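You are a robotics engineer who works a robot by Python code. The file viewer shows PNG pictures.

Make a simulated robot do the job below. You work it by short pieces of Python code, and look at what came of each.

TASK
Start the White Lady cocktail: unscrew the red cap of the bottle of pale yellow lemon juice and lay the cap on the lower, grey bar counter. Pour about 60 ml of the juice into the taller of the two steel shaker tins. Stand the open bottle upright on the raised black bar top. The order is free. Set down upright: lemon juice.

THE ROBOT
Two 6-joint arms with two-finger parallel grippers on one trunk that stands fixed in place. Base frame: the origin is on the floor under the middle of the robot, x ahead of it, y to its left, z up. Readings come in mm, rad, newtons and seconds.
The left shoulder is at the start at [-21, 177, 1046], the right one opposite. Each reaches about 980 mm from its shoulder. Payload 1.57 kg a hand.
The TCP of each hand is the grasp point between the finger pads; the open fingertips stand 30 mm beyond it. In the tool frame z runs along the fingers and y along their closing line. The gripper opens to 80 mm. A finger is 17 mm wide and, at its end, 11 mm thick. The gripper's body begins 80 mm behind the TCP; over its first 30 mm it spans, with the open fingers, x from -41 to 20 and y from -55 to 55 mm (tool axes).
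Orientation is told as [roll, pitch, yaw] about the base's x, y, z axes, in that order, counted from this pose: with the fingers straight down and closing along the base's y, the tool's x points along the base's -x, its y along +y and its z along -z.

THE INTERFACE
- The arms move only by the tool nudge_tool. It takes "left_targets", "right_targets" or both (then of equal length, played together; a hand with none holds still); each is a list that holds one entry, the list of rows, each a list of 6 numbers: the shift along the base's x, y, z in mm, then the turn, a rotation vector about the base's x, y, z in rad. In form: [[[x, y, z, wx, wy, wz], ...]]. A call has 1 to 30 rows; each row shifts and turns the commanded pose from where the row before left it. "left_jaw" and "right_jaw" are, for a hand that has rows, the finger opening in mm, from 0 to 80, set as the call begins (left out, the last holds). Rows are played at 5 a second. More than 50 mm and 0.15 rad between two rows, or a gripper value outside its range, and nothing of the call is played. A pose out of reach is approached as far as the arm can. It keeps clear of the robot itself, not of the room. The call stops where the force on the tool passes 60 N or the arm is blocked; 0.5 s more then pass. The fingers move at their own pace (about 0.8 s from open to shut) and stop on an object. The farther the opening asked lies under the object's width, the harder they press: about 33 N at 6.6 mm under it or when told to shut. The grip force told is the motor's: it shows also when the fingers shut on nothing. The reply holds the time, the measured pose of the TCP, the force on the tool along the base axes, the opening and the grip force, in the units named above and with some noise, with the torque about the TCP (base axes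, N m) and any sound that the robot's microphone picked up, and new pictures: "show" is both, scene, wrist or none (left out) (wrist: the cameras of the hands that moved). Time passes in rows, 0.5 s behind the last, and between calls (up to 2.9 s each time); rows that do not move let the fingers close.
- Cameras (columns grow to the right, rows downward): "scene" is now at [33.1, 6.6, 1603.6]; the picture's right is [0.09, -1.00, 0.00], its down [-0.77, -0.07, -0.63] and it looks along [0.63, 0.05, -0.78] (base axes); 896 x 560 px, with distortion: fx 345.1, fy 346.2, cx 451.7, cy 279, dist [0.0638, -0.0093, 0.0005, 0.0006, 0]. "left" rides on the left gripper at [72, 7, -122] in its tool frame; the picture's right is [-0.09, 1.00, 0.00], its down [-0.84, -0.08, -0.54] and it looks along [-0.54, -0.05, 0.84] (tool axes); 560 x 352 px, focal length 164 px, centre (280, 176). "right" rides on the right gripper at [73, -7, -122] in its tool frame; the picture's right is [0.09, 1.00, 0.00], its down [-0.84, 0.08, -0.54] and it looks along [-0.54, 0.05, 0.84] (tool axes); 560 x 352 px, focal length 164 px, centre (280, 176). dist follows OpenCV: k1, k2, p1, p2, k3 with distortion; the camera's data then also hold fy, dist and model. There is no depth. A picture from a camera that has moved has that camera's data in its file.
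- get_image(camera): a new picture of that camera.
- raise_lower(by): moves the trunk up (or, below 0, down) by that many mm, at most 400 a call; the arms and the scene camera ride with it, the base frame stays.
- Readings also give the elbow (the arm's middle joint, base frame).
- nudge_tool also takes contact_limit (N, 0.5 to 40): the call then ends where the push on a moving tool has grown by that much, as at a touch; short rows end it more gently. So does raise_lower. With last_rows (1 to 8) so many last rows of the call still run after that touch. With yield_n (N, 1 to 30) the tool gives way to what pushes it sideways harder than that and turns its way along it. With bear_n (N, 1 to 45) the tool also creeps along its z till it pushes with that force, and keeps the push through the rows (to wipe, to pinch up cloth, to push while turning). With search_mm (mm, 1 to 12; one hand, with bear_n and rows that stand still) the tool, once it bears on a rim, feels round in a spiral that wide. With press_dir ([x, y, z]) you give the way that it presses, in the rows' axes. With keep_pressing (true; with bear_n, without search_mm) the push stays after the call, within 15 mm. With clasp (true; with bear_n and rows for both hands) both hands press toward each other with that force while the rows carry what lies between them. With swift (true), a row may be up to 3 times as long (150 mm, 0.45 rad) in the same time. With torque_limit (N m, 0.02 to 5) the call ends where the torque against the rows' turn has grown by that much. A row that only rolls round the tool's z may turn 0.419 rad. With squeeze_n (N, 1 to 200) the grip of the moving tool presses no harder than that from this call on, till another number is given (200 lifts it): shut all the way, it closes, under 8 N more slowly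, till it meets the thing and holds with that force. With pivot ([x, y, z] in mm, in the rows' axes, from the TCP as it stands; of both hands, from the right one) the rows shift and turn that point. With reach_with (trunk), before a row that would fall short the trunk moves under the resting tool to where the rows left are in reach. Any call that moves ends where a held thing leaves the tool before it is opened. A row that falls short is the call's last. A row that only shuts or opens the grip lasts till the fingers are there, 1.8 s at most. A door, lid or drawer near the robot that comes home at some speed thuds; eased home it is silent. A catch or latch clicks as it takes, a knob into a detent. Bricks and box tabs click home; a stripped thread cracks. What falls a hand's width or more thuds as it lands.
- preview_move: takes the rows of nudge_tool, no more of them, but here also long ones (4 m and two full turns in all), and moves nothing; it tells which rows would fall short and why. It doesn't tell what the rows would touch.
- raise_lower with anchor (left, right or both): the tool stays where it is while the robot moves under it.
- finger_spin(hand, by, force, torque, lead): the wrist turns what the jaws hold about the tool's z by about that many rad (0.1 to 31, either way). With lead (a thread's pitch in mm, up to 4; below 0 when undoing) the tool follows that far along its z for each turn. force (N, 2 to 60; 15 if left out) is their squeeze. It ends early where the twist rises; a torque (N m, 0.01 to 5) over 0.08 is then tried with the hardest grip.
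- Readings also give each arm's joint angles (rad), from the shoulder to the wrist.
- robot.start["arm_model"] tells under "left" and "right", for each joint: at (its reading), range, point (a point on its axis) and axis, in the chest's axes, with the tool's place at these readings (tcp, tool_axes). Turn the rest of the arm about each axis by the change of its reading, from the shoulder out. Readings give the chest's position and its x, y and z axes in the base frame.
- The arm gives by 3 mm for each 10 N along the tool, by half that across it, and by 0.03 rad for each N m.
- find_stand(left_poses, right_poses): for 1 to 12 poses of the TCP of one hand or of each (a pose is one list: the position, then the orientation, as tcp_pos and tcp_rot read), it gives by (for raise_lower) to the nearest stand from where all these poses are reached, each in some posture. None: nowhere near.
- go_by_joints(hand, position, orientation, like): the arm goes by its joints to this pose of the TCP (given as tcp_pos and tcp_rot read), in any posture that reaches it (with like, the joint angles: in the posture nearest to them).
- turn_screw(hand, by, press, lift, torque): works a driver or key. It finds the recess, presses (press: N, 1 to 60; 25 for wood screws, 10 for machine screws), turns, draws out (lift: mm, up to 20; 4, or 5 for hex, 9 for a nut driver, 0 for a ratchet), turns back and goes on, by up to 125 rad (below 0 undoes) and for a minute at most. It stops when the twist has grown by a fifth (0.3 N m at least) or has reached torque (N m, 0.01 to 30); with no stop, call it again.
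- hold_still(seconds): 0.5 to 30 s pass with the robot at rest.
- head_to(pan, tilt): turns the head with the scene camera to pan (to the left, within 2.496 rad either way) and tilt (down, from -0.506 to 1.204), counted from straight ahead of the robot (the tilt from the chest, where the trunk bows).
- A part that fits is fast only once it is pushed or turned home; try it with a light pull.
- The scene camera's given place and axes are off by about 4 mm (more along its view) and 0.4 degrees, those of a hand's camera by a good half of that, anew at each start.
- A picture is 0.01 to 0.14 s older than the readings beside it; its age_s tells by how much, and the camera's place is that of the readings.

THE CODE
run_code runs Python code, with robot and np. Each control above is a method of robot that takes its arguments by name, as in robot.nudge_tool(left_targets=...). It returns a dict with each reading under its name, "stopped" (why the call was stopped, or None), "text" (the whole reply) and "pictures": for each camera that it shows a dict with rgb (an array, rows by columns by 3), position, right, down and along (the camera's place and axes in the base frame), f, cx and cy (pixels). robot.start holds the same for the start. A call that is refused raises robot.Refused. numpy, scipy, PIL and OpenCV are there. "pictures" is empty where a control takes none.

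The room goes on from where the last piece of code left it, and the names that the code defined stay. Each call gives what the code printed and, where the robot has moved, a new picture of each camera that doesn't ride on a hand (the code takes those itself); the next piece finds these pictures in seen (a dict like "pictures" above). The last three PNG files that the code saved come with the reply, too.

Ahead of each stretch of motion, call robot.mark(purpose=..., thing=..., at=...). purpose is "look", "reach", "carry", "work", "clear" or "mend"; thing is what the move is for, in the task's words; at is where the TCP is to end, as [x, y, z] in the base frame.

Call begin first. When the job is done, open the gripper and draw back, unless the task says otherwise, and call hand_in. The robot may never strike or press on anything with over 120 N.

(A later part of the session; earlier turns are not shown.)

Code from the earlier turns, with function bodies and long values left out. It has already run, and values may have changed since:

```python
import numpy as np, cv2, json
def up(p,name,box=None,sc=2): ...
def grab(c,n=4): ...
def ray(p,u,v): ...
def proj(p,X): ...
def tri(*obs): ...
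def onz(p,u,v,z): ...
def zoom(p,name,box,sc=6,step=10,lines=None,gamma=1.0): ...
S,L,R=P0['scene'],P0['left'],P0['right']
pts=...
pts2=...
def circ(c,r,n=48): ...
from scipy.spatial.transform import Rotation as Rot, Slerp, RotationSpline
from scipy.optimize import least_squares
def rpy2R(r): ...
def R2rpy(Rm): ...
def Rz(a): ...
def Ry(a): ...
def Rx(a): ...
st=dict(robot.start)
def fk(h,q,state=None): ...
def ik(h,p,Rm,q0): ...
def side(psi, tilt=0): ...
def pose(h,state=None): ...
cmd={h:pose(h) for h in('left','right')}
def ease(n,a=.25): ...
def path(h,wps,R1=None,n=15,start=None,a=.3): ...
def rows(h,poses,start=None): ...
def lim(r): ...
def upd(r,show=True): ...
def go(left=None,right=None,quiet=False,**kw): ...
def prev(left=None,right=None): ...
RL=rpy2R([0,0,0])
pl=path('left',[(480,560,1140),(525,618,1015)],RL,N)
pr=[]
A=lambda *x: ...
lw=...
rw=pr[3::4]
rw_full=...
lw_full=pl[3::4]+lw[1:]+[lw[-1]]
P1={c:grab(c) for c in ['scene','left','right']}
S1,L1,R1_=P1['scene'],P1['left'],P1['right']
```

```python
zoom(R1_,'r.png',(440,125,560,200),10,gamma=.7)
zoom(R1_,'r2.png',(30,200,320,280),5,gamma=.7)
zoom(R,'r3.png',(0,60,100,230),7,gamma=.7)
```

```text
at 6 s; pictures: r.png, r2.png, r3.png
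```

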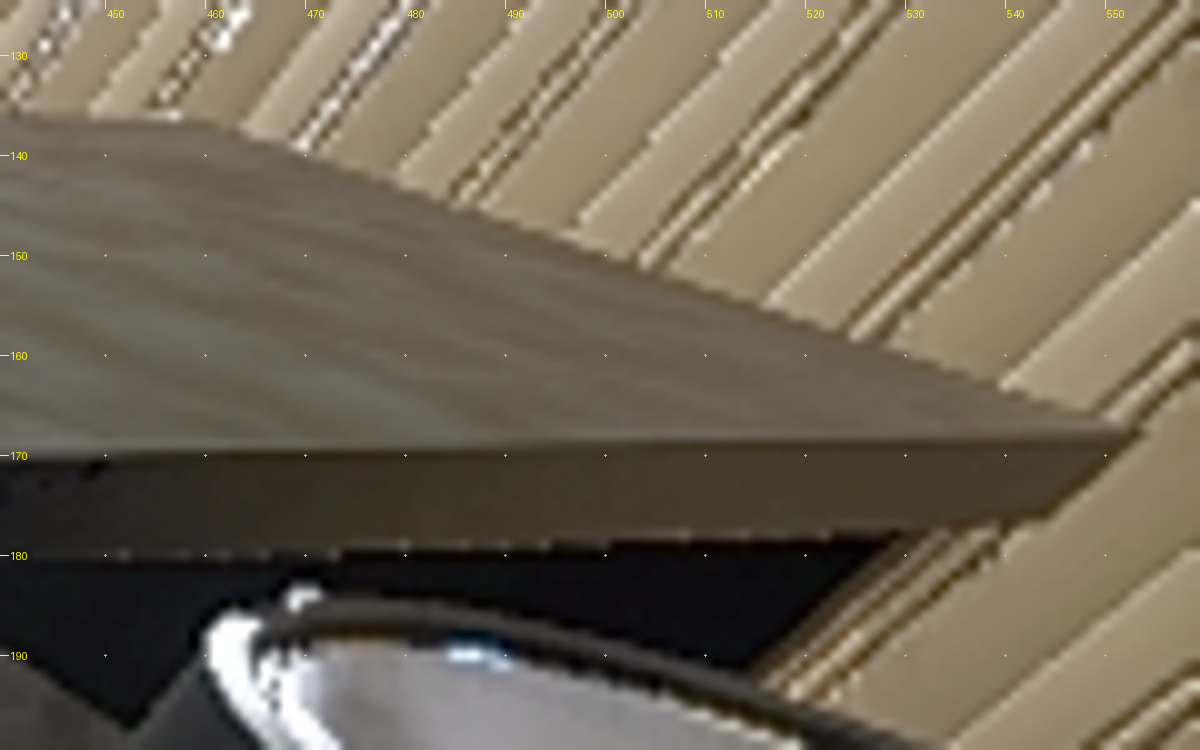

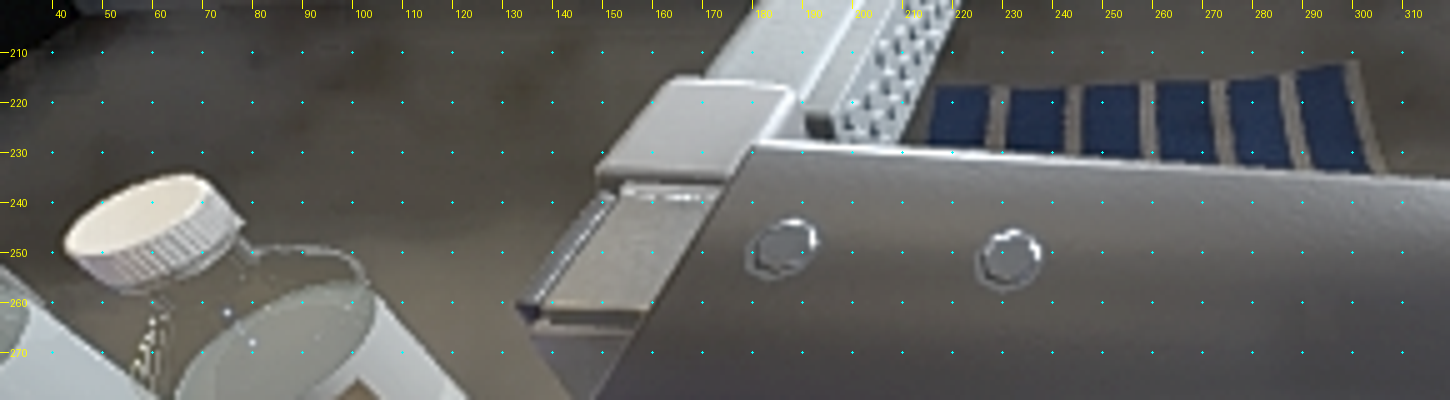

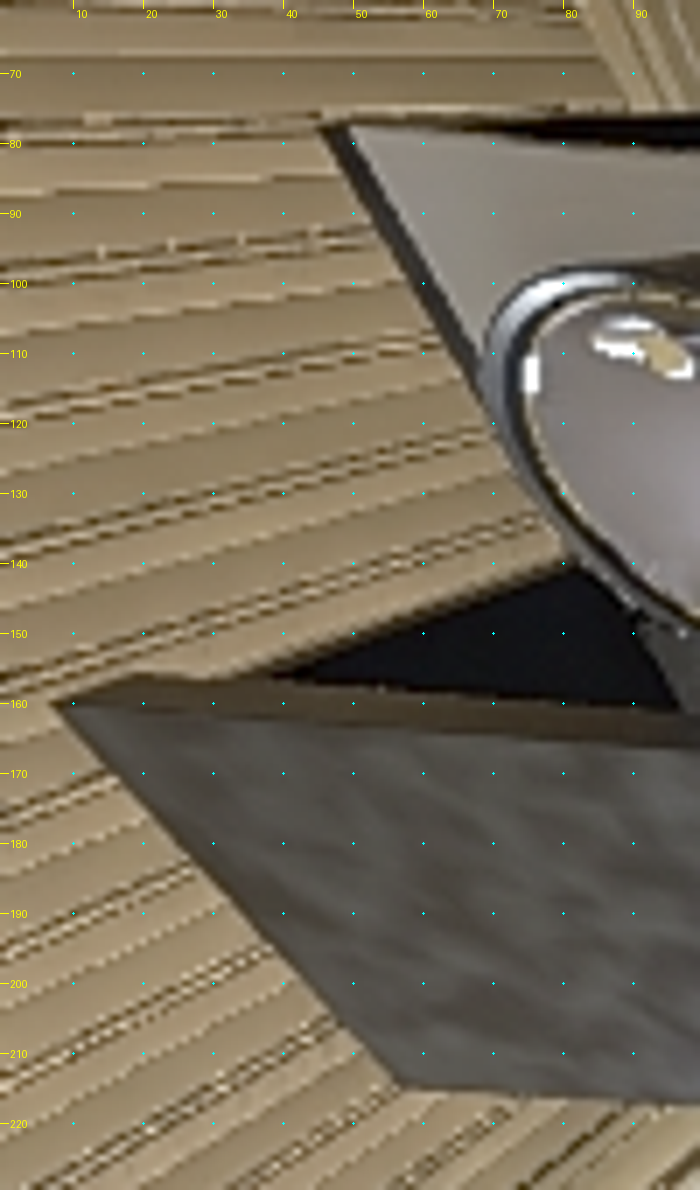

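```python
views={'S':('scene',S),'L':('left',L),'R':('right',R),'L1':('left',L1),'R1':('right',R1_)}
nm={id(S):'S',id(L):'L',id(R):'R'}
obs={k:[(nm[id(p)],u,v) for p,u,v in o] for k,o in {**pts,**pts2}.items()}
del obs['juice']
obs['redcap']+=[('L1',287.8,145.4)]
obs['gincap']+=[('L1',155.8,132.8)]
obs['smallcap']+=[('L1',93.5,135.8),('R1',57,242.4)]
obs['bartop NL']+=[('L1',386.7,191.3)]
obs['jig1']+=[('L1',154.2,31.4)]
obs['jig2']+=[('L1',115.3,50.8)]
obs['towelNL']+=[('L1',51.5,65.5)]
obs['towelFL']+=[('L1',131.5,184.2),('R1',216.6,216.8)]
obs['strainertip']+=[('R1',409.3,189.3)]
obs['bartop NR']=[('R',6.5,160),('R1',553.7,168)]
obs['bartop FR']=[('R',56.5,215),('R1',460.5,136.7),('S',849,205.3)]
obs['bartop NLlow']=[('S',184,253.7),('L',398.3,172.2),('R',431,187.7),('L1',373,175.5)]
obs['tallrim']=[('S',458,138.5),('R1',235,71.3)]
obs['shortrim']=[('S',551.6,204.1),('R1',333,106.3)]
def corr(p,x):
    p=dict(p); M=np.array([p['right'],p['down'],p['along']]).T
    p['position']=p['position']+M@x[:3]; M=M@Rot.from_rotvec(x[3:6]).as_matrix()
    p['right'],p['down'],p['along']=M.T; return p
cams=['scene','left','right']
def ba():
    names=list(obs); vn=list(views)
    X0=np.array([tri(*[(views[v][1],u,w) for v,u,w in obs[k]])[0] for k in names])
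    sig=np.r_[[3,3,5,.005,.005,.005],[1.7,1.7,2.5,.004,.004,.004]*2,[.7,.7,.7,.001,.001,.001]*len(vn)]
    n=len(sig)
    def f(x):
        e=x[:n]*sig; X=x[n:].reshape(-1,3); res=[x[:n]]
        V={v:corr(corr(views[v][1],e[6*cams.index(views[v][0]):][:6]),e[18+6*i:][:6]) for i,v in enumerate(vn)}
        for k,P in zip(names,X):
            for v,u,w in obs[k]: res.append((proj(V[v],P)[0]-[u,w])/.4)
        D=dict(zip(names,X))
        res.append([(D['bartop NL'][2]-D['bartop NR'][2]),(D['bartop NR'][2]-D['bartop FR'][2]),(D['towelNL'][2]-D['counter NL'][2]-2)/2,(D['towelNR'][2]-D['towelFL'][2])/2,(D['towelNL'][2]-D['towelFL'][2])/2])
        return np.concatenate(res)
    r=least_squares(f,np.r_[np.zeros(n),X0.ravel()],loss='soft_l1')
    e=r.x[:n]*sig; print('rms',np.sqrt(np.mean(r.fun**2))); print(e.reshape(-1,6)*[1,1,1,1000,1000,1000])
    D=dict(zip(names,r.x[n:].reshape(-1,3)))
    for k in D: print(k,D[k].round(1))
    return {c:e[6*i:6*i+6] for i,c in enumerate(cams)},D
E,D=ba()
Lc=corr(L1,E['left'])
print('cap by L1 raw',onz(L1,287.8,145.4,D['redcap'][2]),'corr',onz(Lc,287.8,145.4,D['redcap'][2]))
c=onz(Lc,287.8,145.4,D['redcap'][2]); p,Rm=pose('left')
def fing(h,p,Rm,op):
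    out=[]
    for sg in(1,-1):
        out.append([p+Rm@np.array(x) for x in[(8.5,sg*op/2,-40),(8.5,sg*op/2,30),(-8.5,sg*op/2,30),(-8.5,sg*op/2,-40)]])
    return out
zoom(Lc,'l.png',(215,85,345,195),10,gamma=.7,lines=[circ(c,20),circ(c-[0,0,20],20),circ([c[0],c[1],870],34),circ([c[0],c[1],738],34),circ([c[0],c[1],820],33)]+fing('left',p,Rm,62))
```

```text
rms 0.4850199915653299
[[-0.247  1.001 -4.209  4.26  -1.797 -0.933]
 [ 0.264  0.89  -1.027 -6.631  1.332 -0.021]
 [ 1.055  0.804  1.708 -6.504 -0.425 -0.276]
 [-0.014  0.052 -0.064  0.131 -0.068 -0.037]
 [ 0.15   0.324 -0.013 -0.665  0.215  0.084]
 [ 0.055  0.015  0.061  0.022 -0.067  0.136]
 [-0.104 -0.164 -0.06   0.361 -0.132 -0.086]
 [ 0.098  0.109  0.05  -0.241  0.04  -0.153]]
redcap [533.7 626.8 949.3]
blackcap [ 391.4  592.4 1015.9]
gincap [507.2 464.4 937. ]
smallcap [512.  344.8 903.7]
bartop NL [596.1 747.2 974.9]
counter NL [333.4 708.4 723.8]
counter NL out [333.6 727.5 723.7]
jig1 [387.2 430.6 794.1]
jig2 [402.  340.4 776.8]
towelFL [708.1 143.8 728.7]
towelNL [406.1 152.  725.8]
towelNR [ 402.9 -149.1  728.2]
spoonend [ 374.4 -225.3  721.5]
strainertip [ 515.4 -302.8  982.9]
bartop NR [ 594.9 -971.7  974.8]
bartop FR [ 888.2 -974.3  974.7]
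bartop NLlow [593.4 744.8 942.5]
tallrim [ 847.6   64.2 1154.6]
shortrim [ 667.  -160.2 1110.5]
cap by L1 raw [531.8 626.6 949.3] corr [534.  627.  949.3]
at 6 s; pictures: l.png
```

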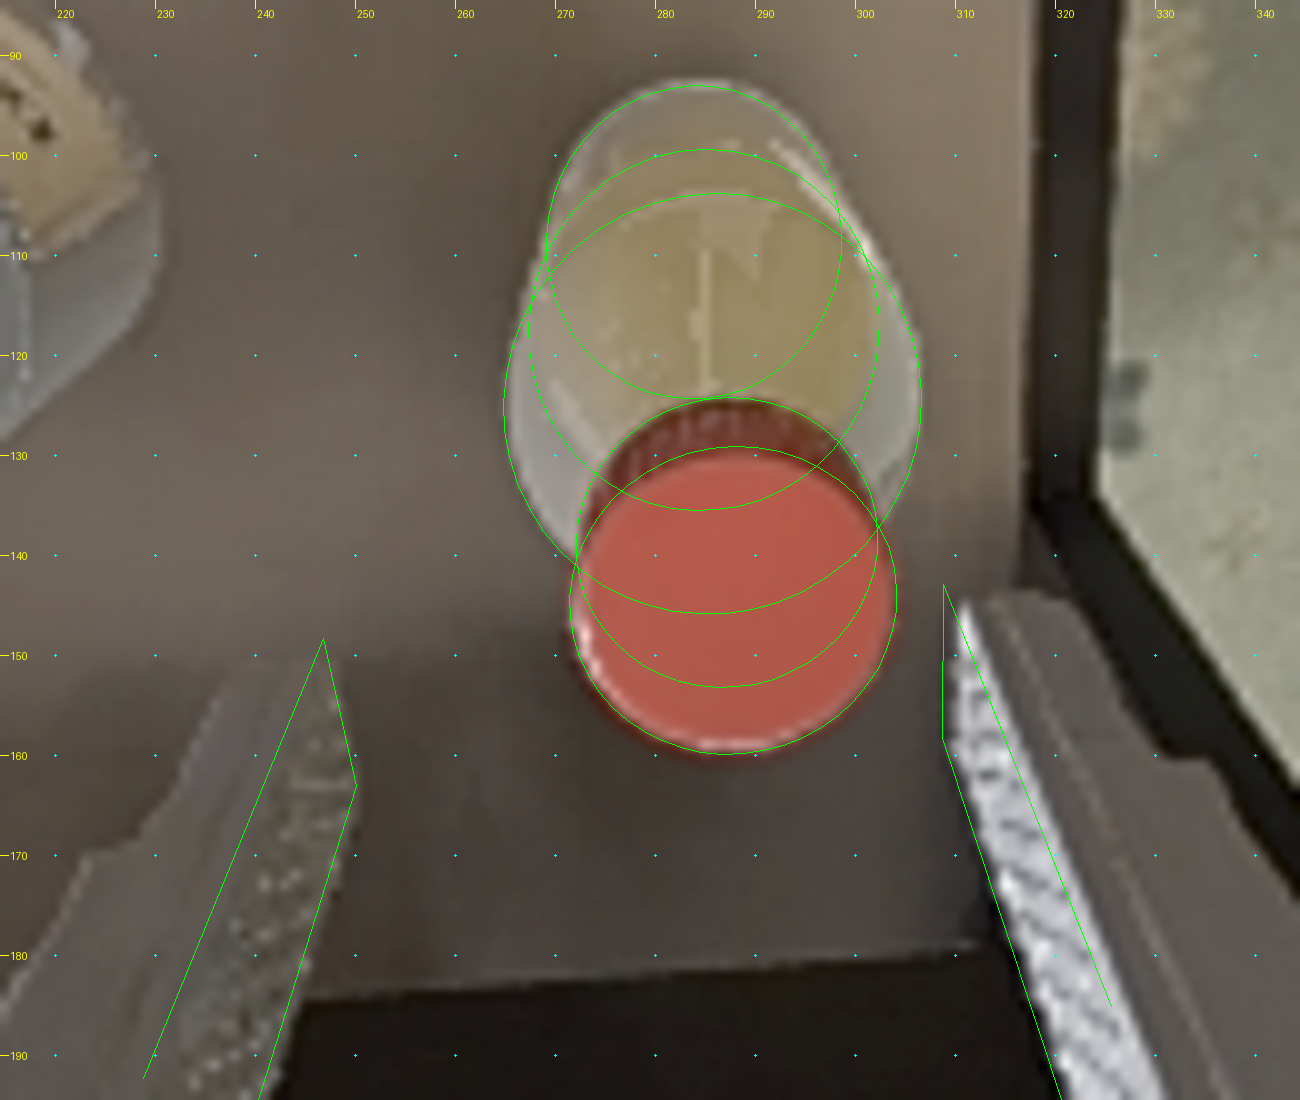

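```python
for i in range(3):
    r=robot.get_image(camera='left'); print(r['text'][:300], r['pictures']['left']['position'])
print(fk('left',st['left_joint angles'])[0], fk('right',st['right_joint angles'])[0])
print(R1_['position'],R1_['along'],R1_['right'])
```

```text
taken [ 454.9  623.8 1135.9]
taken [ 454.9  623.8 1135.9]
taken [ 454.9  623.8 1135.9]
[ 527.555  617.01  1013.842] [ 409.402   10.423 1100.755]
[ 291.2   37.5 1174.4] [ 0.818 -0.193 -0.543] [-0.173 -0.981  0.088]
at 6 s; pictures: none, as the robot has not moved
```

```python
cmd['left']=(A(527.2,616.8,1014),RL)
r=go(path('left',[(532.5,625.3,987),(533,626,961.5)],RL,7))
L2=corr(grab('left',2),E['left'])
c=A(533.5,626.5,949.3)
zoom(L2,'l.png',(215,85,345,205),9,gamma=.7,lines=[circ(c,20),circ(c-[0,0,20],20)]+fing('left',*cmd['left'],62))
print(L2['position'])
```

```text
time_s: 8.0
left_tcp_pos: [532.2, 626.1, 962.7]
left_tcp_rot: [0.0, 0.0, 0.0]
left_force: [-0.1, -0.2, 0.1]
left_wrist_torque: [-0.02, -0.02, 0.01]
left_opening: 62.0
left_grip_force: 0.1
left_joint angles: [0.693, 0.99, 0.0, 1.609, 0.047, 1.515, -0.695]
left_elbow: [214.4, 360.4, 1218.4]
right_tcp_pos: [408.7, 11.4, 1101.7]
right_tcp_rot: [-1.097, 1.566, 1.87]
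right_force: [-0.1, 1.0, -0.3]
right_wrist_torque: [-0.01, 0.0, -0.01]
right_opening: 80.1
right_grip_force: 0.0
right_joint angles: [-0.824, 0.115, 0.0, 2.587, -1.653, 1.002, -1.508]
right_elbow: [26.7, -145.3, 1384.3]
left joints allow a turn about the tool's z of: [2.269, -3.665]
trunk travel left (down, up): [-325.0, 3.0]
chest position: [-50.2, 0.1, 1047.5]
chest axes: [[0.9973, 0.0, -0.0728], [0.0, 1.0, 0.0], [0.0728, 0.0, 0.9973]]
head pan, tilt: [0.086, 0.89]
left err [-0.8  0.1  1.2] [0. 0. 0.]
[ 461.216  634.145 1084.445]
at 8 s; pictures: scene, l.png
```

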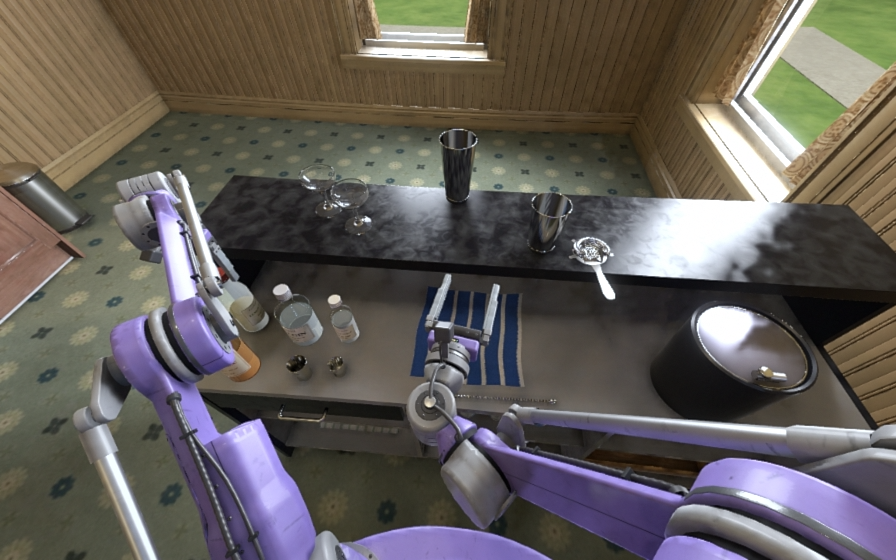

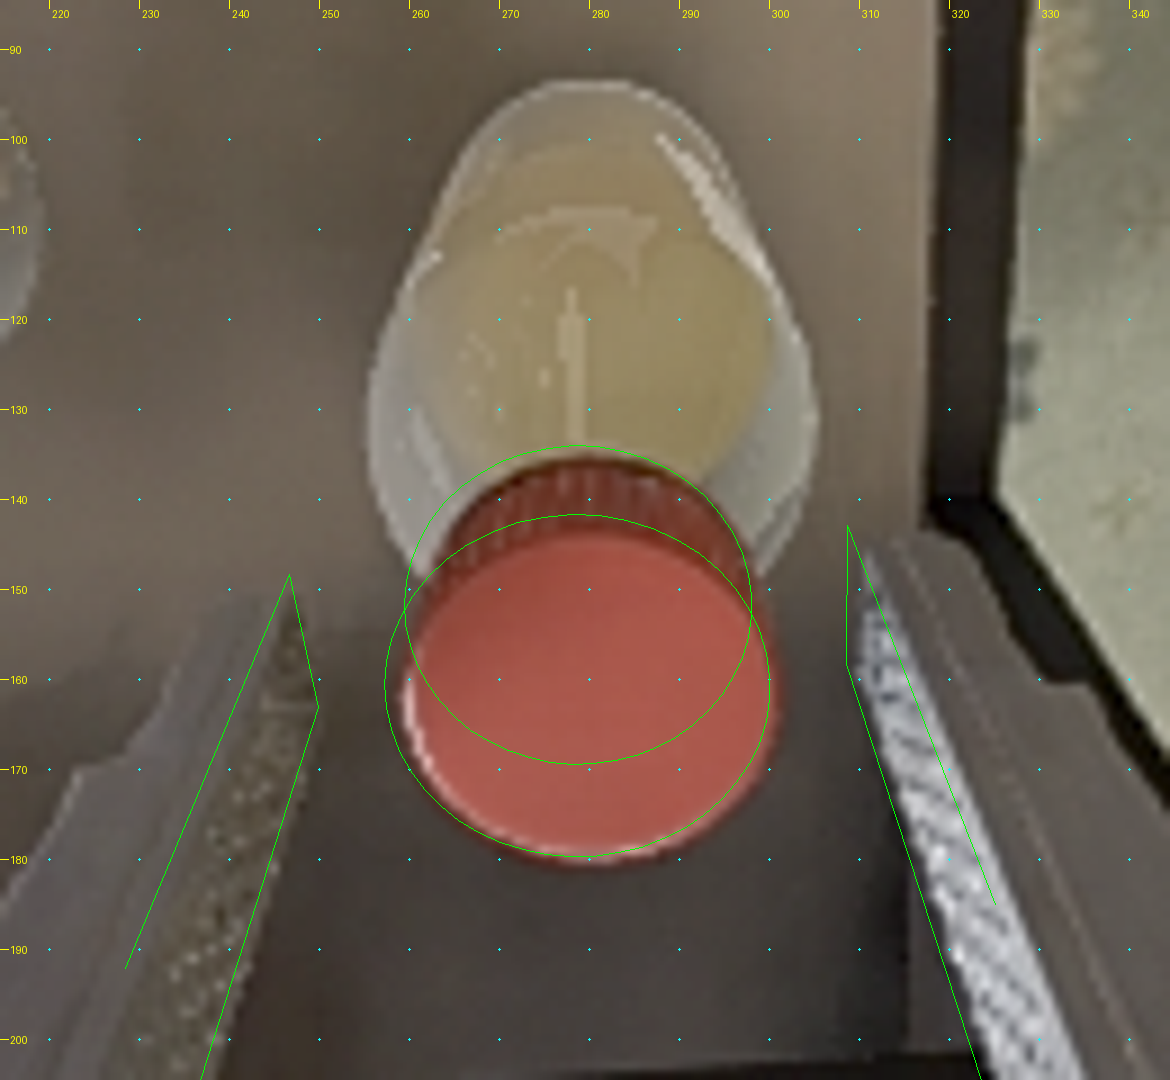

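```python
r=robot.hold_still(seconds=4); tare=r; print(r['text'])
r=go([cmd['left']],left_jaw=0)
L3=corr(grab('left',2),E['left'])
zoom(L3,'l.png',(215,85,345,205),7,gamma=.7)
```

```text
time_s: 11.9
left_tcp_pos: [532.3, 626.0, 962.7]
left_tcp_rot: [0.0, 0.0, 0.0]
left_force: [-0.2, -1.1, 0.1]
left_mean force: [0.02, -0.01, 0.1]
left_wrist_torque: [0.01, 0.04, 0.02]
left_opening: 62.0
left_grip_force: 0.1
left_joint angles: [0.693, 0.99, 0.0, 1.609, 0.047, 1.515, -0.695]
left_elbow: [210.4, 360.6, 1215.3]
right_tcp_pos: [408.7, 11.4, 1101.7]
right_tcp_rot: [-1.095, 1.566, 1.872]
right_force: [-0.4, -0.1, 0.2]
right_mean force: [0.23, -0.02, -0.07]
right_wrist_torque: [-0.03, -0.01, 0.01]
right_opening: 80.1
right_grip_force: 0.0
right_joint angles: [-0.824, 0.115, 0.0, 2.587, -1.653, 1.002, -1.508]
right_elbow: [26.7, -145.3, 1384.3]
trunk travel left (down, up): [-325.0, 3.0]
chest position: [-50.2, 0.1, 1047.5]
chest axes: [[0.9973, 0.0, -0.0728], [0.0, 1.0, 0.0], [0.0728, 0.0, 0.9973]]
head pan, tilt: [0.086, 0.89]
time_s: 12.8
left_tcp_pos: [532.3, 626.2, 962.7]
left_tcp_rot: [0.0, 0.0, 0.002]
left_force: [-0.2, 0.3, 0.4]
left_mean force: [-0.14, 0.29, -0.34]
left_wrist_torque: [-0.01, 0.03, 0.01]
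left_opening: 37.4
left_grip_force: 33.0
left_joint angles: [0.693, 0.99, 0.0, 1.609, 0.047, 1.515, -0.695]
left_elbow: [210.4, 360.6, 1215.3]
right_tcp_pos: [408.7, 11.4, 1101.7]
right_tcp_rot: [-1.091, 1.566, 1.877]
right_force: [-1.1, 0.5, 0.2]
right_mean force: [0.06, -0.08, 0.07]
right_wrist_torque: [0.0, -0.02, 0.02]
right_opening: 80.1
right_grip_force: 0.0
right_joint angles: [-0.824, 0.115, 0.0, 2.587, -1.653, 1.002, -1.508]
right_elbow: [26.7, -145.3, 1384.3]
left joints allow a turn about the tool's z of: [2.269, -3.665]
trunk travel left (down, up): [-325.0, 3.0]
chest position: [-50.2, 0.1, 1047.5]
chest axes: [[0.9973, 0.0, -0.0728], [0.0, 1.0, 0.0], [0.0728, 0.0, 0.9973]]
head pan, tilt: [0.086, 0.89]
left err [-0.7  0.2  1.2] [0.    0.    0.002]
at 13 s; pictures: scene, l.png
```

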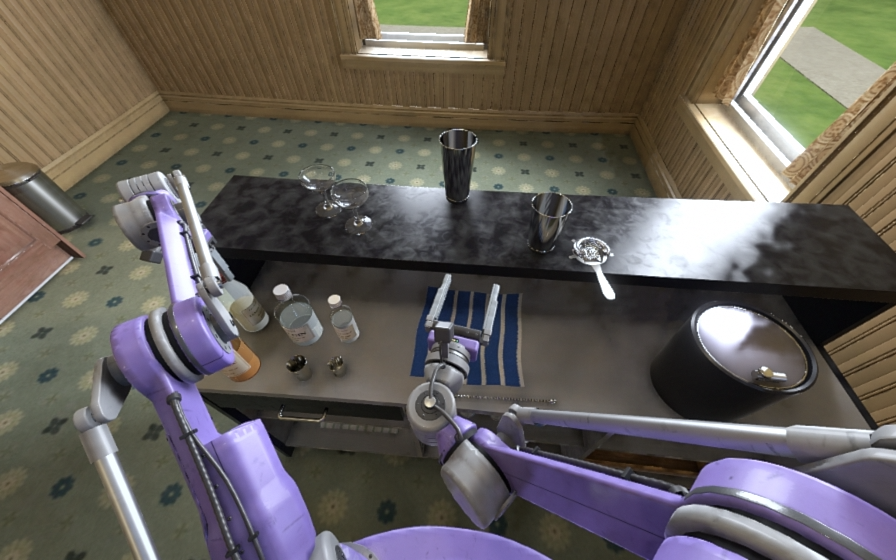

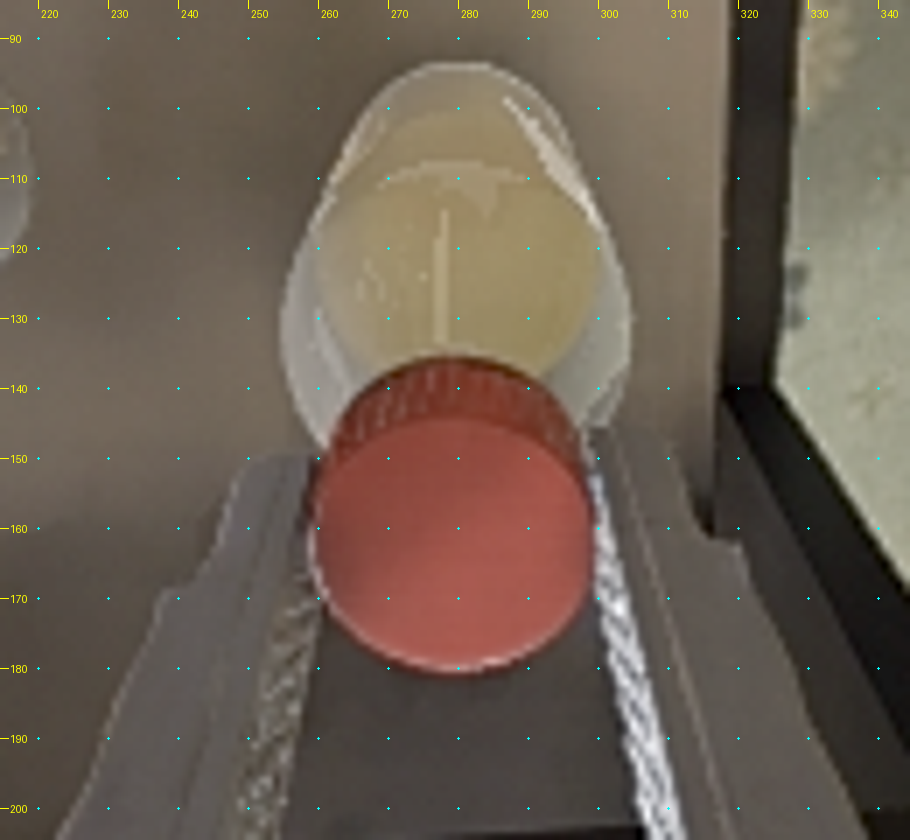

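```python
HO=A(515,-8,1214)
pl=path('left',[(529,621,1030),(519,608,1100),(505,590,1160),(485,553,1207),(478,470,1232),(500,250,1230),(514,80,1219),HO],RL,30,a=.33)
obst={'gin body':(507,464,46,900),'gin cap':(507,464,18,938),'sec body':(391,592,47,925),'sec neck':(391,592,24,1017),'small':(512,345,28,905)}
def clr(p):
    out=[]
    for k,(x,y,r_,zt) in obst.items():
        dh=np.hypot(p[0]-x,p[1]-y)-r_-35; dv=p[2]-238-zt
        out.append(np.hypot(max(dh,0),max(dv,0)))
    out.append(np.hypot(max(595-p[0]-35,0),max(p[2]-238-975,0)))
    return out
print(np.min([clr(p) for p,_ in pl],0))
q=st['left_joint angles']; m=[]
for p,B in pl:
    q,e=ik('left',p,B,q); m.append(q[3]-q[1])
print(np.round(m,2))
_=prev(pl)
```

```text
[50.185 47.434 31.991 43.308 87.733 27.061]
[ 0.61  0.59  0.56  0.52  0.47  0.4   0.31  0.17 -0.    0.    0.22  0.39  0.54  0.67  0.76  0.82  0.87  0.89  0.91  0.92  0.92  0.92  0.9   0.88  0.86  0.84
  0.81  0.79  0.78  0.77]
L (np.float64(38.5), np.float64(0.0))
left hand would fall short: row 9 (row 9: the arm is stretched; short by 8.0 mm and 0.0 rad; another posture of the arm reaches the last pose; with reach_with the robot looks for a place from which the rows are in reach)
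at 13 s; pictures: scene
```

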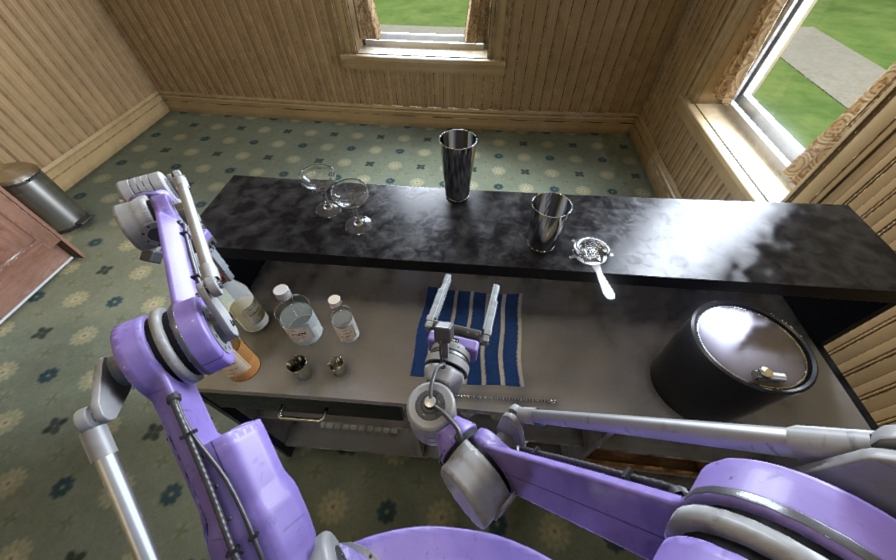

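```python
pl0=path('left',[(529,621,1030),(520,610,1100),(507,592,1160),(487,553,1207),(478,470,1232),(500,250,1230),(514,80,1219),HO],RL,30,a=.33)
ax=A(np.sin(.7),-np.cos(.7),0)   # top leans toward the shoulder
pl=[]
for i,(p,B) in enumerate(pl0):
    a=np.radians(6)*np.sin(np.pi*np.clip((i-1)/16,0,1))**2
    T=Rot.from_rotvec(ax*a).as_matrix(); b=p-A(0,0,238)
    pl.append((b+T@A(0,0,238),T@B))
q=st['left_joint angles']; m=[]
for p,B in pl:
    q,e=ik('left',p,B,q); m.append(q[3]-q[1])
print(np.round(m,2)); print([p.round(0).tolist() for p,_ in pl[:16]])
def clr2(p,B):
    out=[]
    for k,(x,y,r_,zt) in obst.items():
        ds=[]
        for s_ in np.linspace(12,238,20):
            c=p+B[:,2]*s_; rr=35 if s_>70 else 32
            ds.append(np.hypot(max(np.hypot(c[0]-x,c[1]-y)-r_-rr,0),max(c[2]-4-zt,0)))
        out.append(min(ds))
    return out
print(np.min([clr2(*x) for x in pl],0))
_=prev(pl)
```

```text
[0.61 0.59 0.58 0.6  0.63 0.65 0.67 0.67 0.66 0.67 0.71 0.74 0.78 0.82 0.84 0.86 0.87 0.89 0.91 0.92 0.92 0.92 0.9  0.88 0.86 0.84 0.81 0.79 0.78 0.77]
[[533.0, 626.0, 964.0], [533.0, 626.0, 973.0], [531.0, 624.0, 987.0], [528.0, 621.0, 1006.0], [523.0, 616.0, 1030.0], [517.0, 610.0, 1058.0], [509.0, 601.0, 1088.0], [500.0, 591.0, 1121.0], [490.0, 579.0, 1154.0], [478.0, 560.0, 1184.0], [468.0, 535.0, 1207.0], [465.0, 504.0, 1222.0], [465.0, 470.0, 1231.0], [469.0, 437.0, 1232.0], [475.0, 404.0, 1232.0], [482.0, 370.0, 1232.0]]
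[50.92  43.299 31.116 42.983 83.737]
L (np.float64(37.7), np.float64(0.02))
every row is in reach
at 13 s; pictures: scene
```

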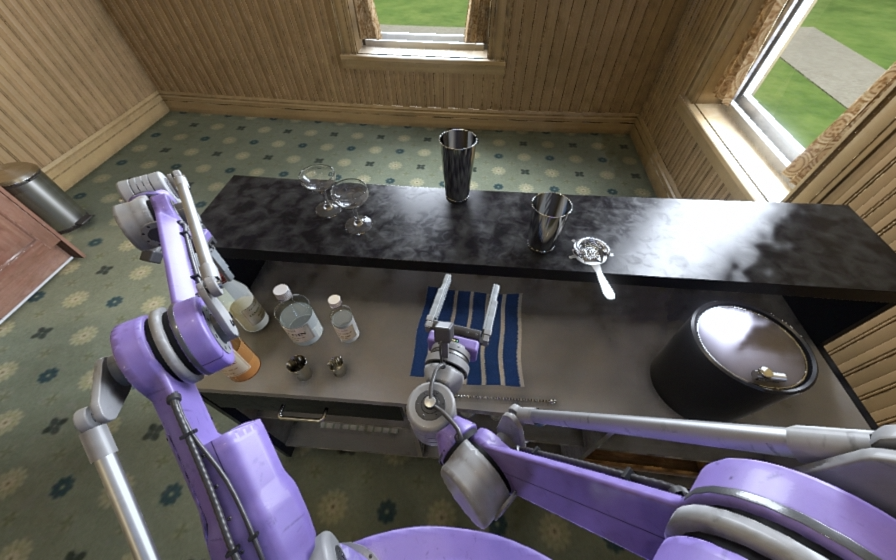

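```python
robot.mark(purpose='carry',thing='bottle of lemon juice, to the right hand',at=HO.tolist())
r=go(pl)
P2={c:corr(grab(c),E[c]) for c in cams}
up(P2['left'],'l.png',sc=2); zoom(P2['right'],'r.png',(190,40,370,240),6)
```

```text
time_s: 19.0
left_tcp_pos: [514.7, -8.3, 1213.9]
left_tcp_rot: [0.002, -0.006, 0.004]
left_force: [0.1, 0.4, -2.8]
left_wrist_torque: [-0.02, 0.01, 0.02]
left_opening: 37.4
left_grip_force: 33.5
left_joint angles: [-0.353, 0.422, 0.0, 1.203, -0.03, 1.499, 0.358]
left_elbow: [133.3, 125.1, 1349.7]
right_tcp_pos: [409.2, 11.4, 1101.6]
right_tcp_rot: [-1.051, 1.563, 1.917]
right_force: [-0.2, -0.3, 0.0]
right_wrist_torque: [-0.01, 0.01, 0.0]
right_opening: 80.1
right_grip_force: 0.1
right_joint angles: [-0.824, 0.117, 0.0, 2.587, -1.653, 1.002, -1.508]
right_elbow: [26.7, -145.3, 1384.3]
left joints allow a turn about the tool's z of: [3.316, -2.618]
trunk travel left (down, up): [-325.0, 3.0]
chest position: [-49.9, 0.0, 1047.5]
chest axes: [[0.9973, 0.0, -0.0731], [0.0, 1.0, 0.0001], [0.0731, -0.0001, 0.9973]]
head pan, tilt: [0.086, 0.89]
left err [-0.3 -0.3 -0.1] [ 0.002 -0.006  0.004]
at 19 s; pictures: scene, l.png, r.png
```

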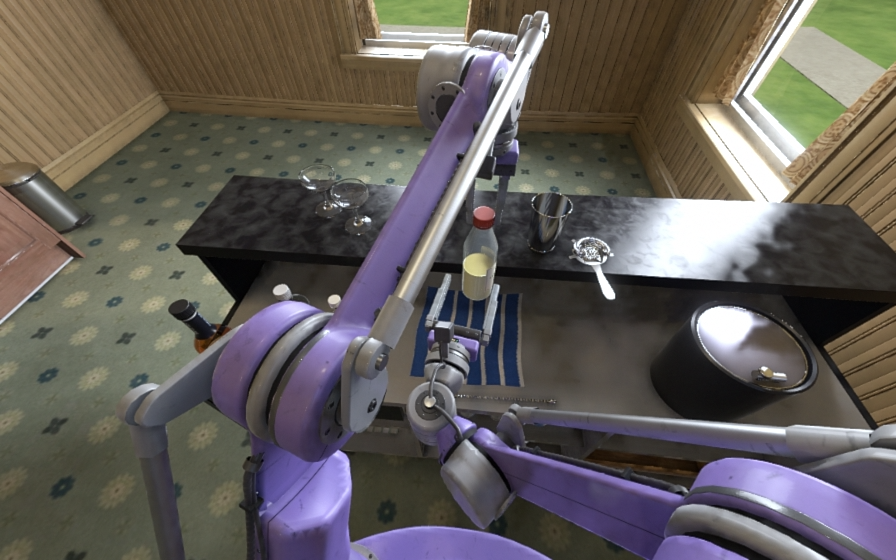

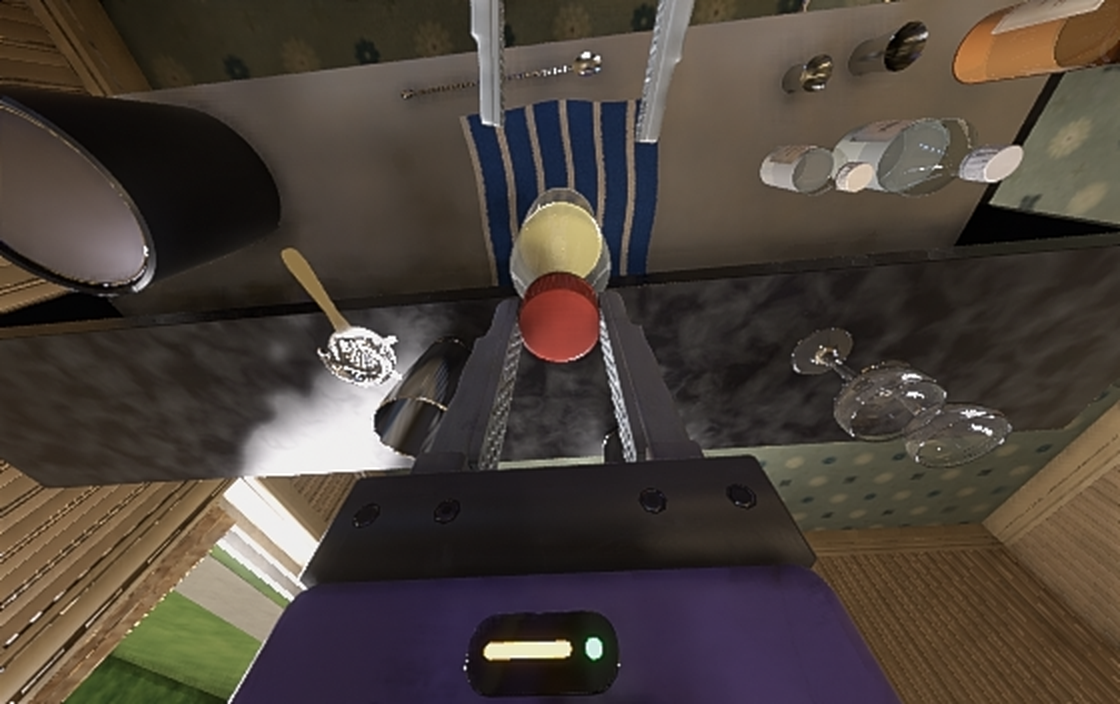

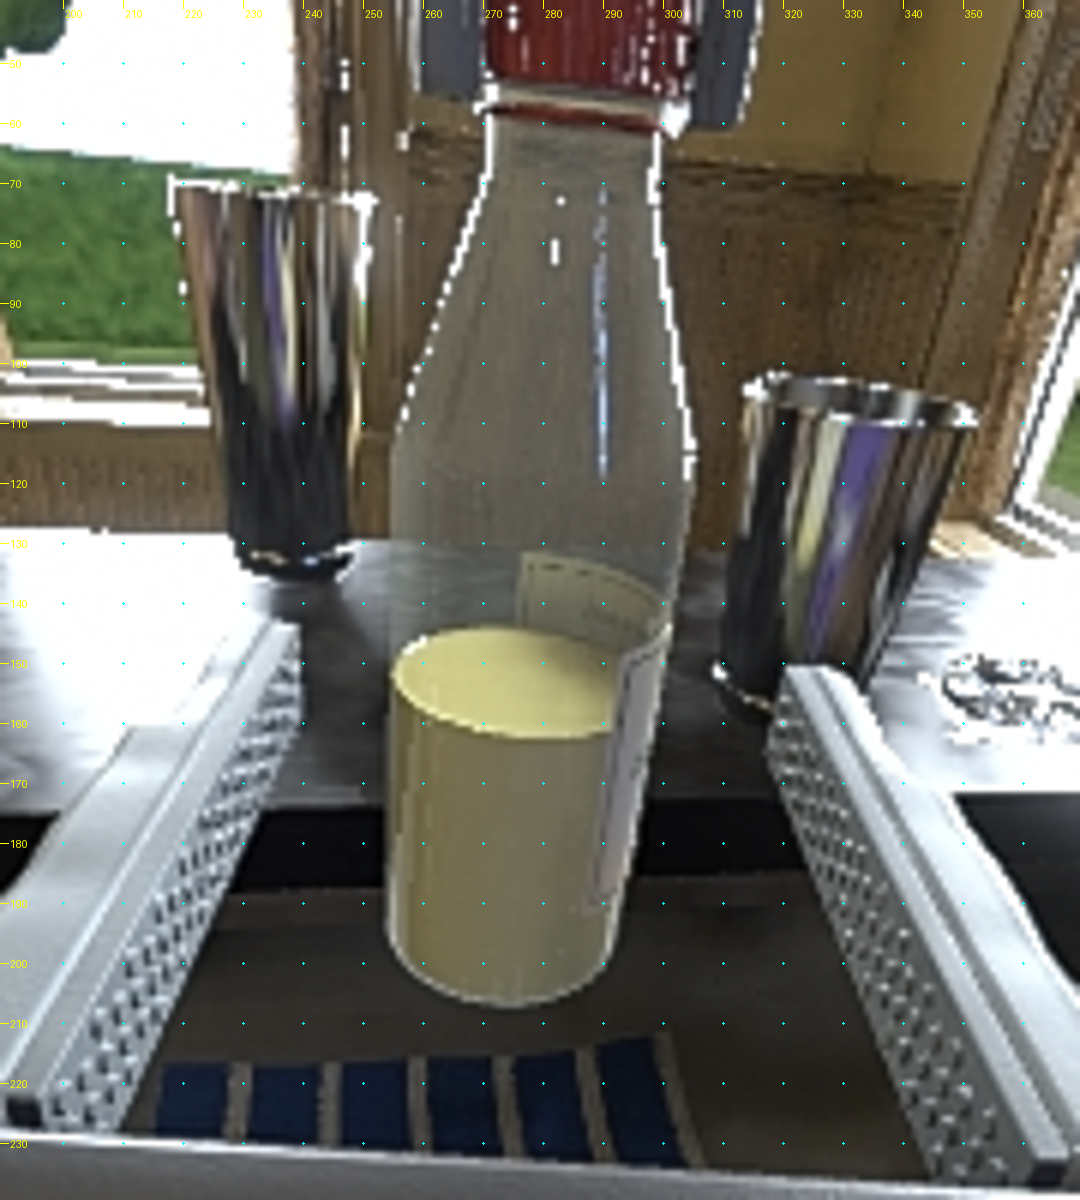

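```python
R2=P2['right']
zoom(R2,'r.png',(245,20,325,90),14,step=5)
def hr(p,u,v,c):
    # closest approach of the ray to a vertical axis: height and signed radius
    o,d=ray(p,u,v); dh=d[:2]; t=((c[:2]-o[:2])@dh)/(dh@dh); X=o+t*d
    n=np.array([dh[1],-dh[0]])/np.linalg.norm(dh)
    return round(X[2],1), round(float((X[:2]-c[:2])@n),1)
c=A(515,-8.3)
for u,v in [(270.5,62),(299.3,64),(270.5,69),(298.5,72),(265,85),(300.5,87),(259,103),(303.3,105),(255,115),(305,116),(254.5,125),(304,126),(254.4,140),(301.6,143),(254,170),(296.5,173),(253.6,192),(292.6,195)]:
    print((u,v),hr(R2,u,v,c))
lines=[circ([515,-8.3,z],r_) for z,r_ in[(1201,20),(1181,20),(1122,34),(1075,33),(985,34)]]
zoom(R2,'r2.png',(235,105,325,215),11,step=5,lines=lines)
zoom(P2['scene'],'s.png',(440,190,520,310),10,lines=lines)
```

```text
(270.5, 62) (np.float64(1177.8), -16.4)
(299.3, 64) (np.float64(1178.7), 16.5)
(270.5, 69) (np.float64(1171.1), -16.0)
(298.5, 72) (np.float64(1171.1), 16.7)
(265, 85) (np.float64(1154.4), -21.7)
(300.5, 87) (np.float64(1156.1), 21.4)
(259, 103) (np.float64(1133.9), -28.6)
(303.3, 105) (np.float64(1136.6), 28.1)
(255, 115) (np.float64(1119.0), -33.5)
(305, 116) (np.float64(1123.7), 32.4)
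(254.5, 125) (np.float64(1106.0), -34.2)
(304, 126) (np.float64(1110.8), 33.3)
(254.4, 140) (np.float64(1084.7), -34.3)
(301.6, 143) (np.float64(1086.6), 33.9)
(254, 170) (np.float64(1034.5), -34.9)
(296.5, 173) (np.float64(1035.6), 33.9)
(253.6, 192) (np.float64(989.6), -35.6)
(292.6, 195) (np.float64(989.6), 33.6)
at 19 s; pictures: r.png, r2.png, s.png
```

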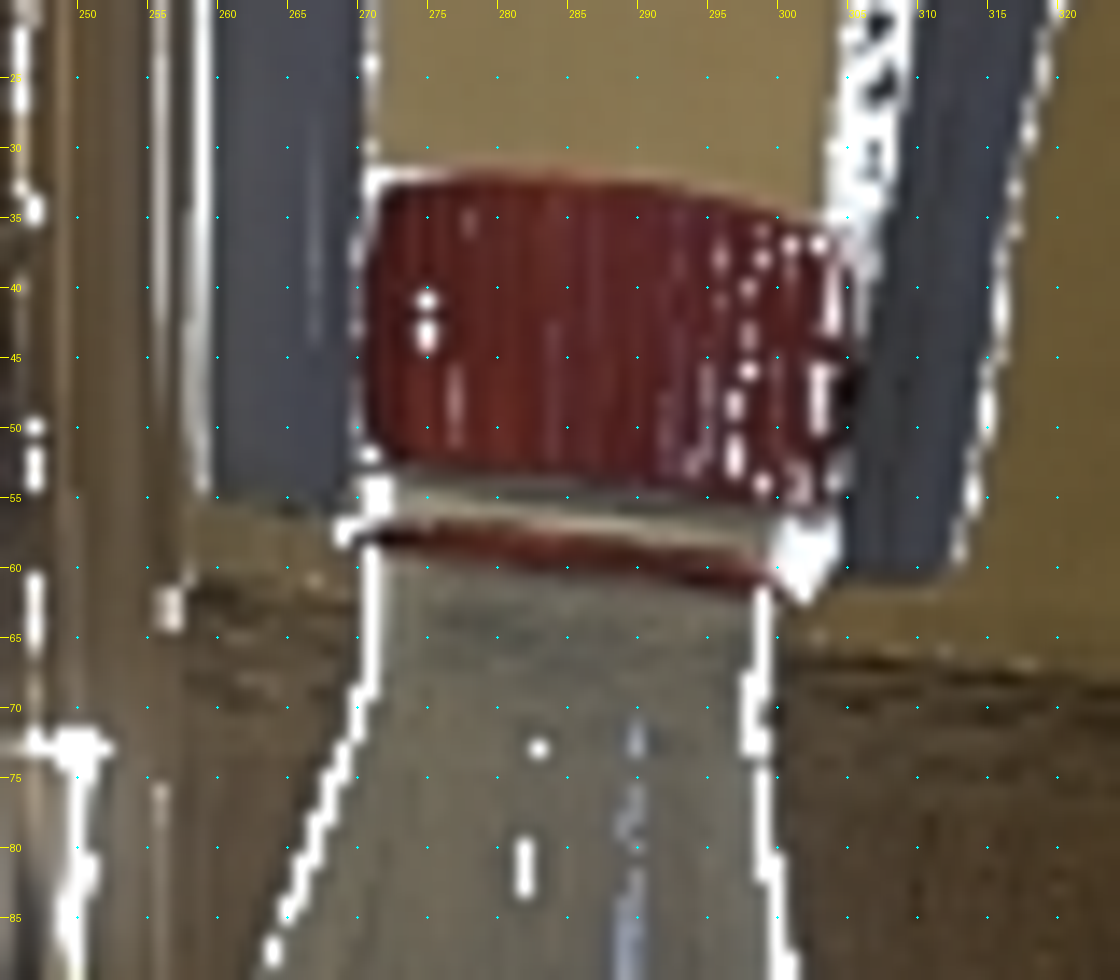

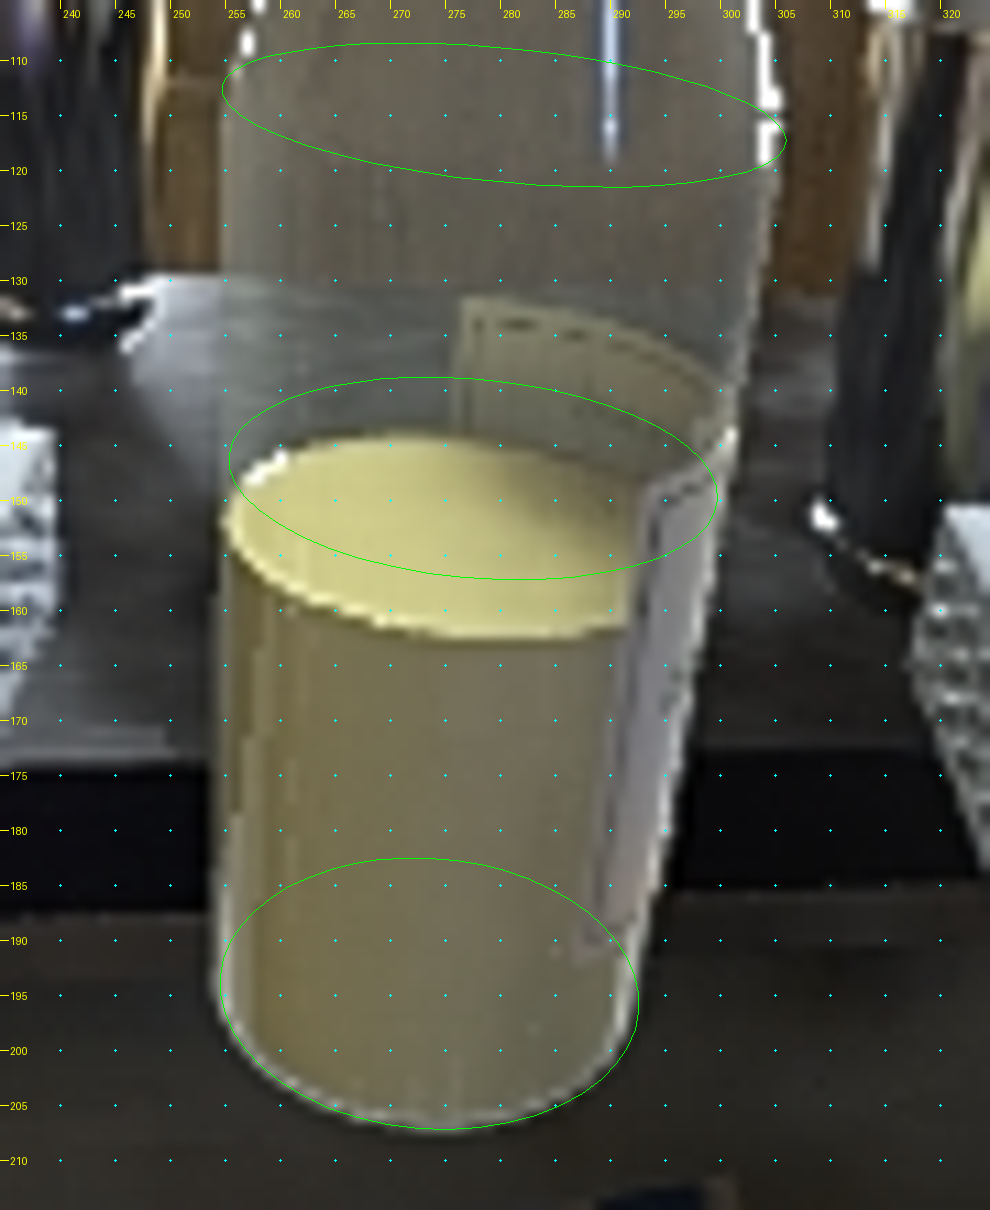

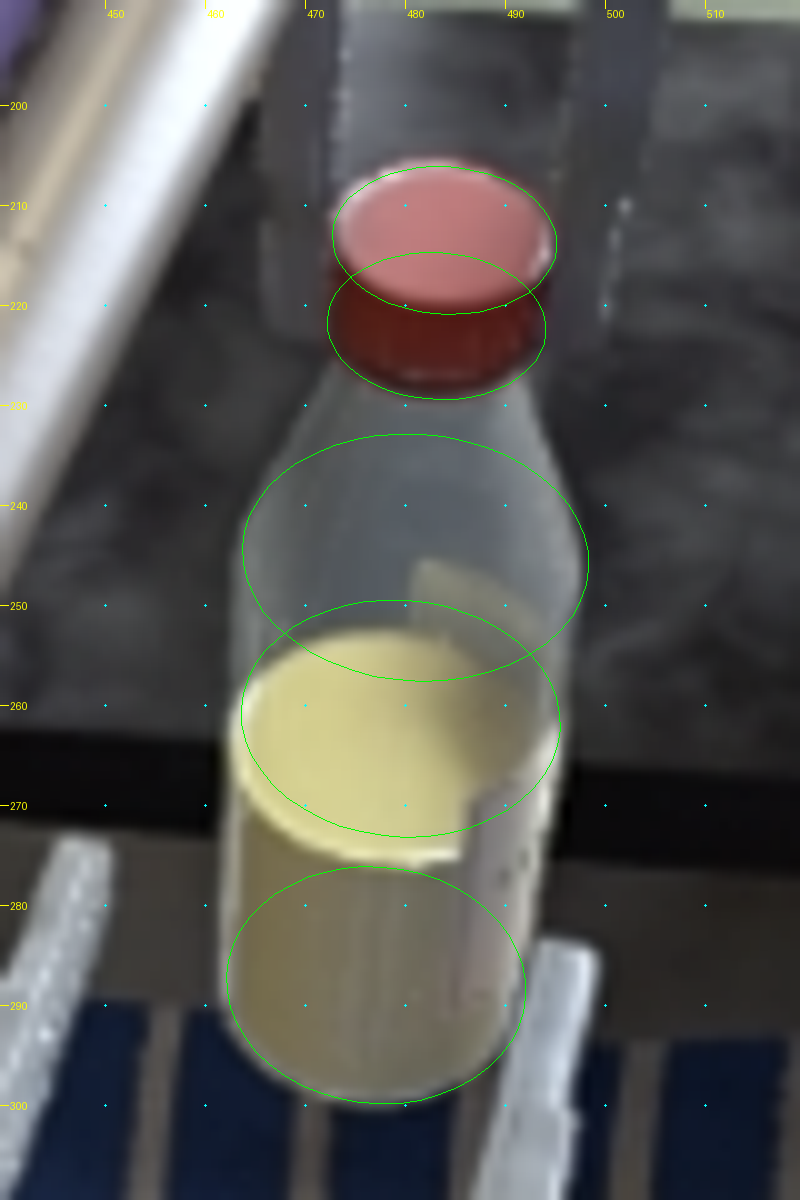

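```python
cmd['right']=pose('right'); RR=side(-10)
G=A(515.5,-7.8,1101.5)
robot.mark(purpose='reach',thing='body of the bottle of lemon juice',at=G.tolist())
r=go(right=path('right',[G],RR,9),contact_limit=None) if False else go(right=path('right',[G],RR,9))
Lx=corr(grab('left',2),E['left'])
zoom(Lx,'l.png',(215,60,345,190),8,gamma=.8)
```

```text
time_s: 21.4
left_tcp_pos: [513.9, -6.8, 1214.7]
left_tcp_rot: [0.0, -0.006, 0.004]
left_force: [-0.1, -0.6, -3.1]
left_wrist_torque: [0.01, -0.01, -0.05]
left_opening: 37.4
left_grip_force: 33.4
left_joint angles: [-0.351, 0.421, 0.0, 1.204, -0.03, 1.497, 0.356]
left_elbow: [133.3, 125.1, 1349.7]
right_tcp_pos: [516.4, -8.6, 1101.3]
right_tcp_rot: [1.297, 1.568, -2.022]
right_force: [-0.2, -0.7, 0.1]
right_wrist_torque: [-0.01, -0.01, 0.01]
right_opening: 80.1
right_grip_force: 0.1
right_joint angles: [-0.579, 0.253, 0.0, 2.498, -1.674, 0.759, -1.485]
right_elbow: [74.1, -129.2, 1371.2]
right joints allow a turn about the tool's z of: [4.363, -1.396]
trunk travel left (down, up): [-325.0, 3.0]
chest position: [-50.0, 0.1, 1047.5]
chest axes: [[0.9973, 0.0, -0.073], [0.0, 1.0, 0.0], [0.073, 0.0, 0.9973]]
head pan, tilt: [0.086, 0.89]
right err [ 0.9 -0.8 -0.2] [-0.003  0.001 -0.003]
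at 21 s; pictures: scene, l.png
```

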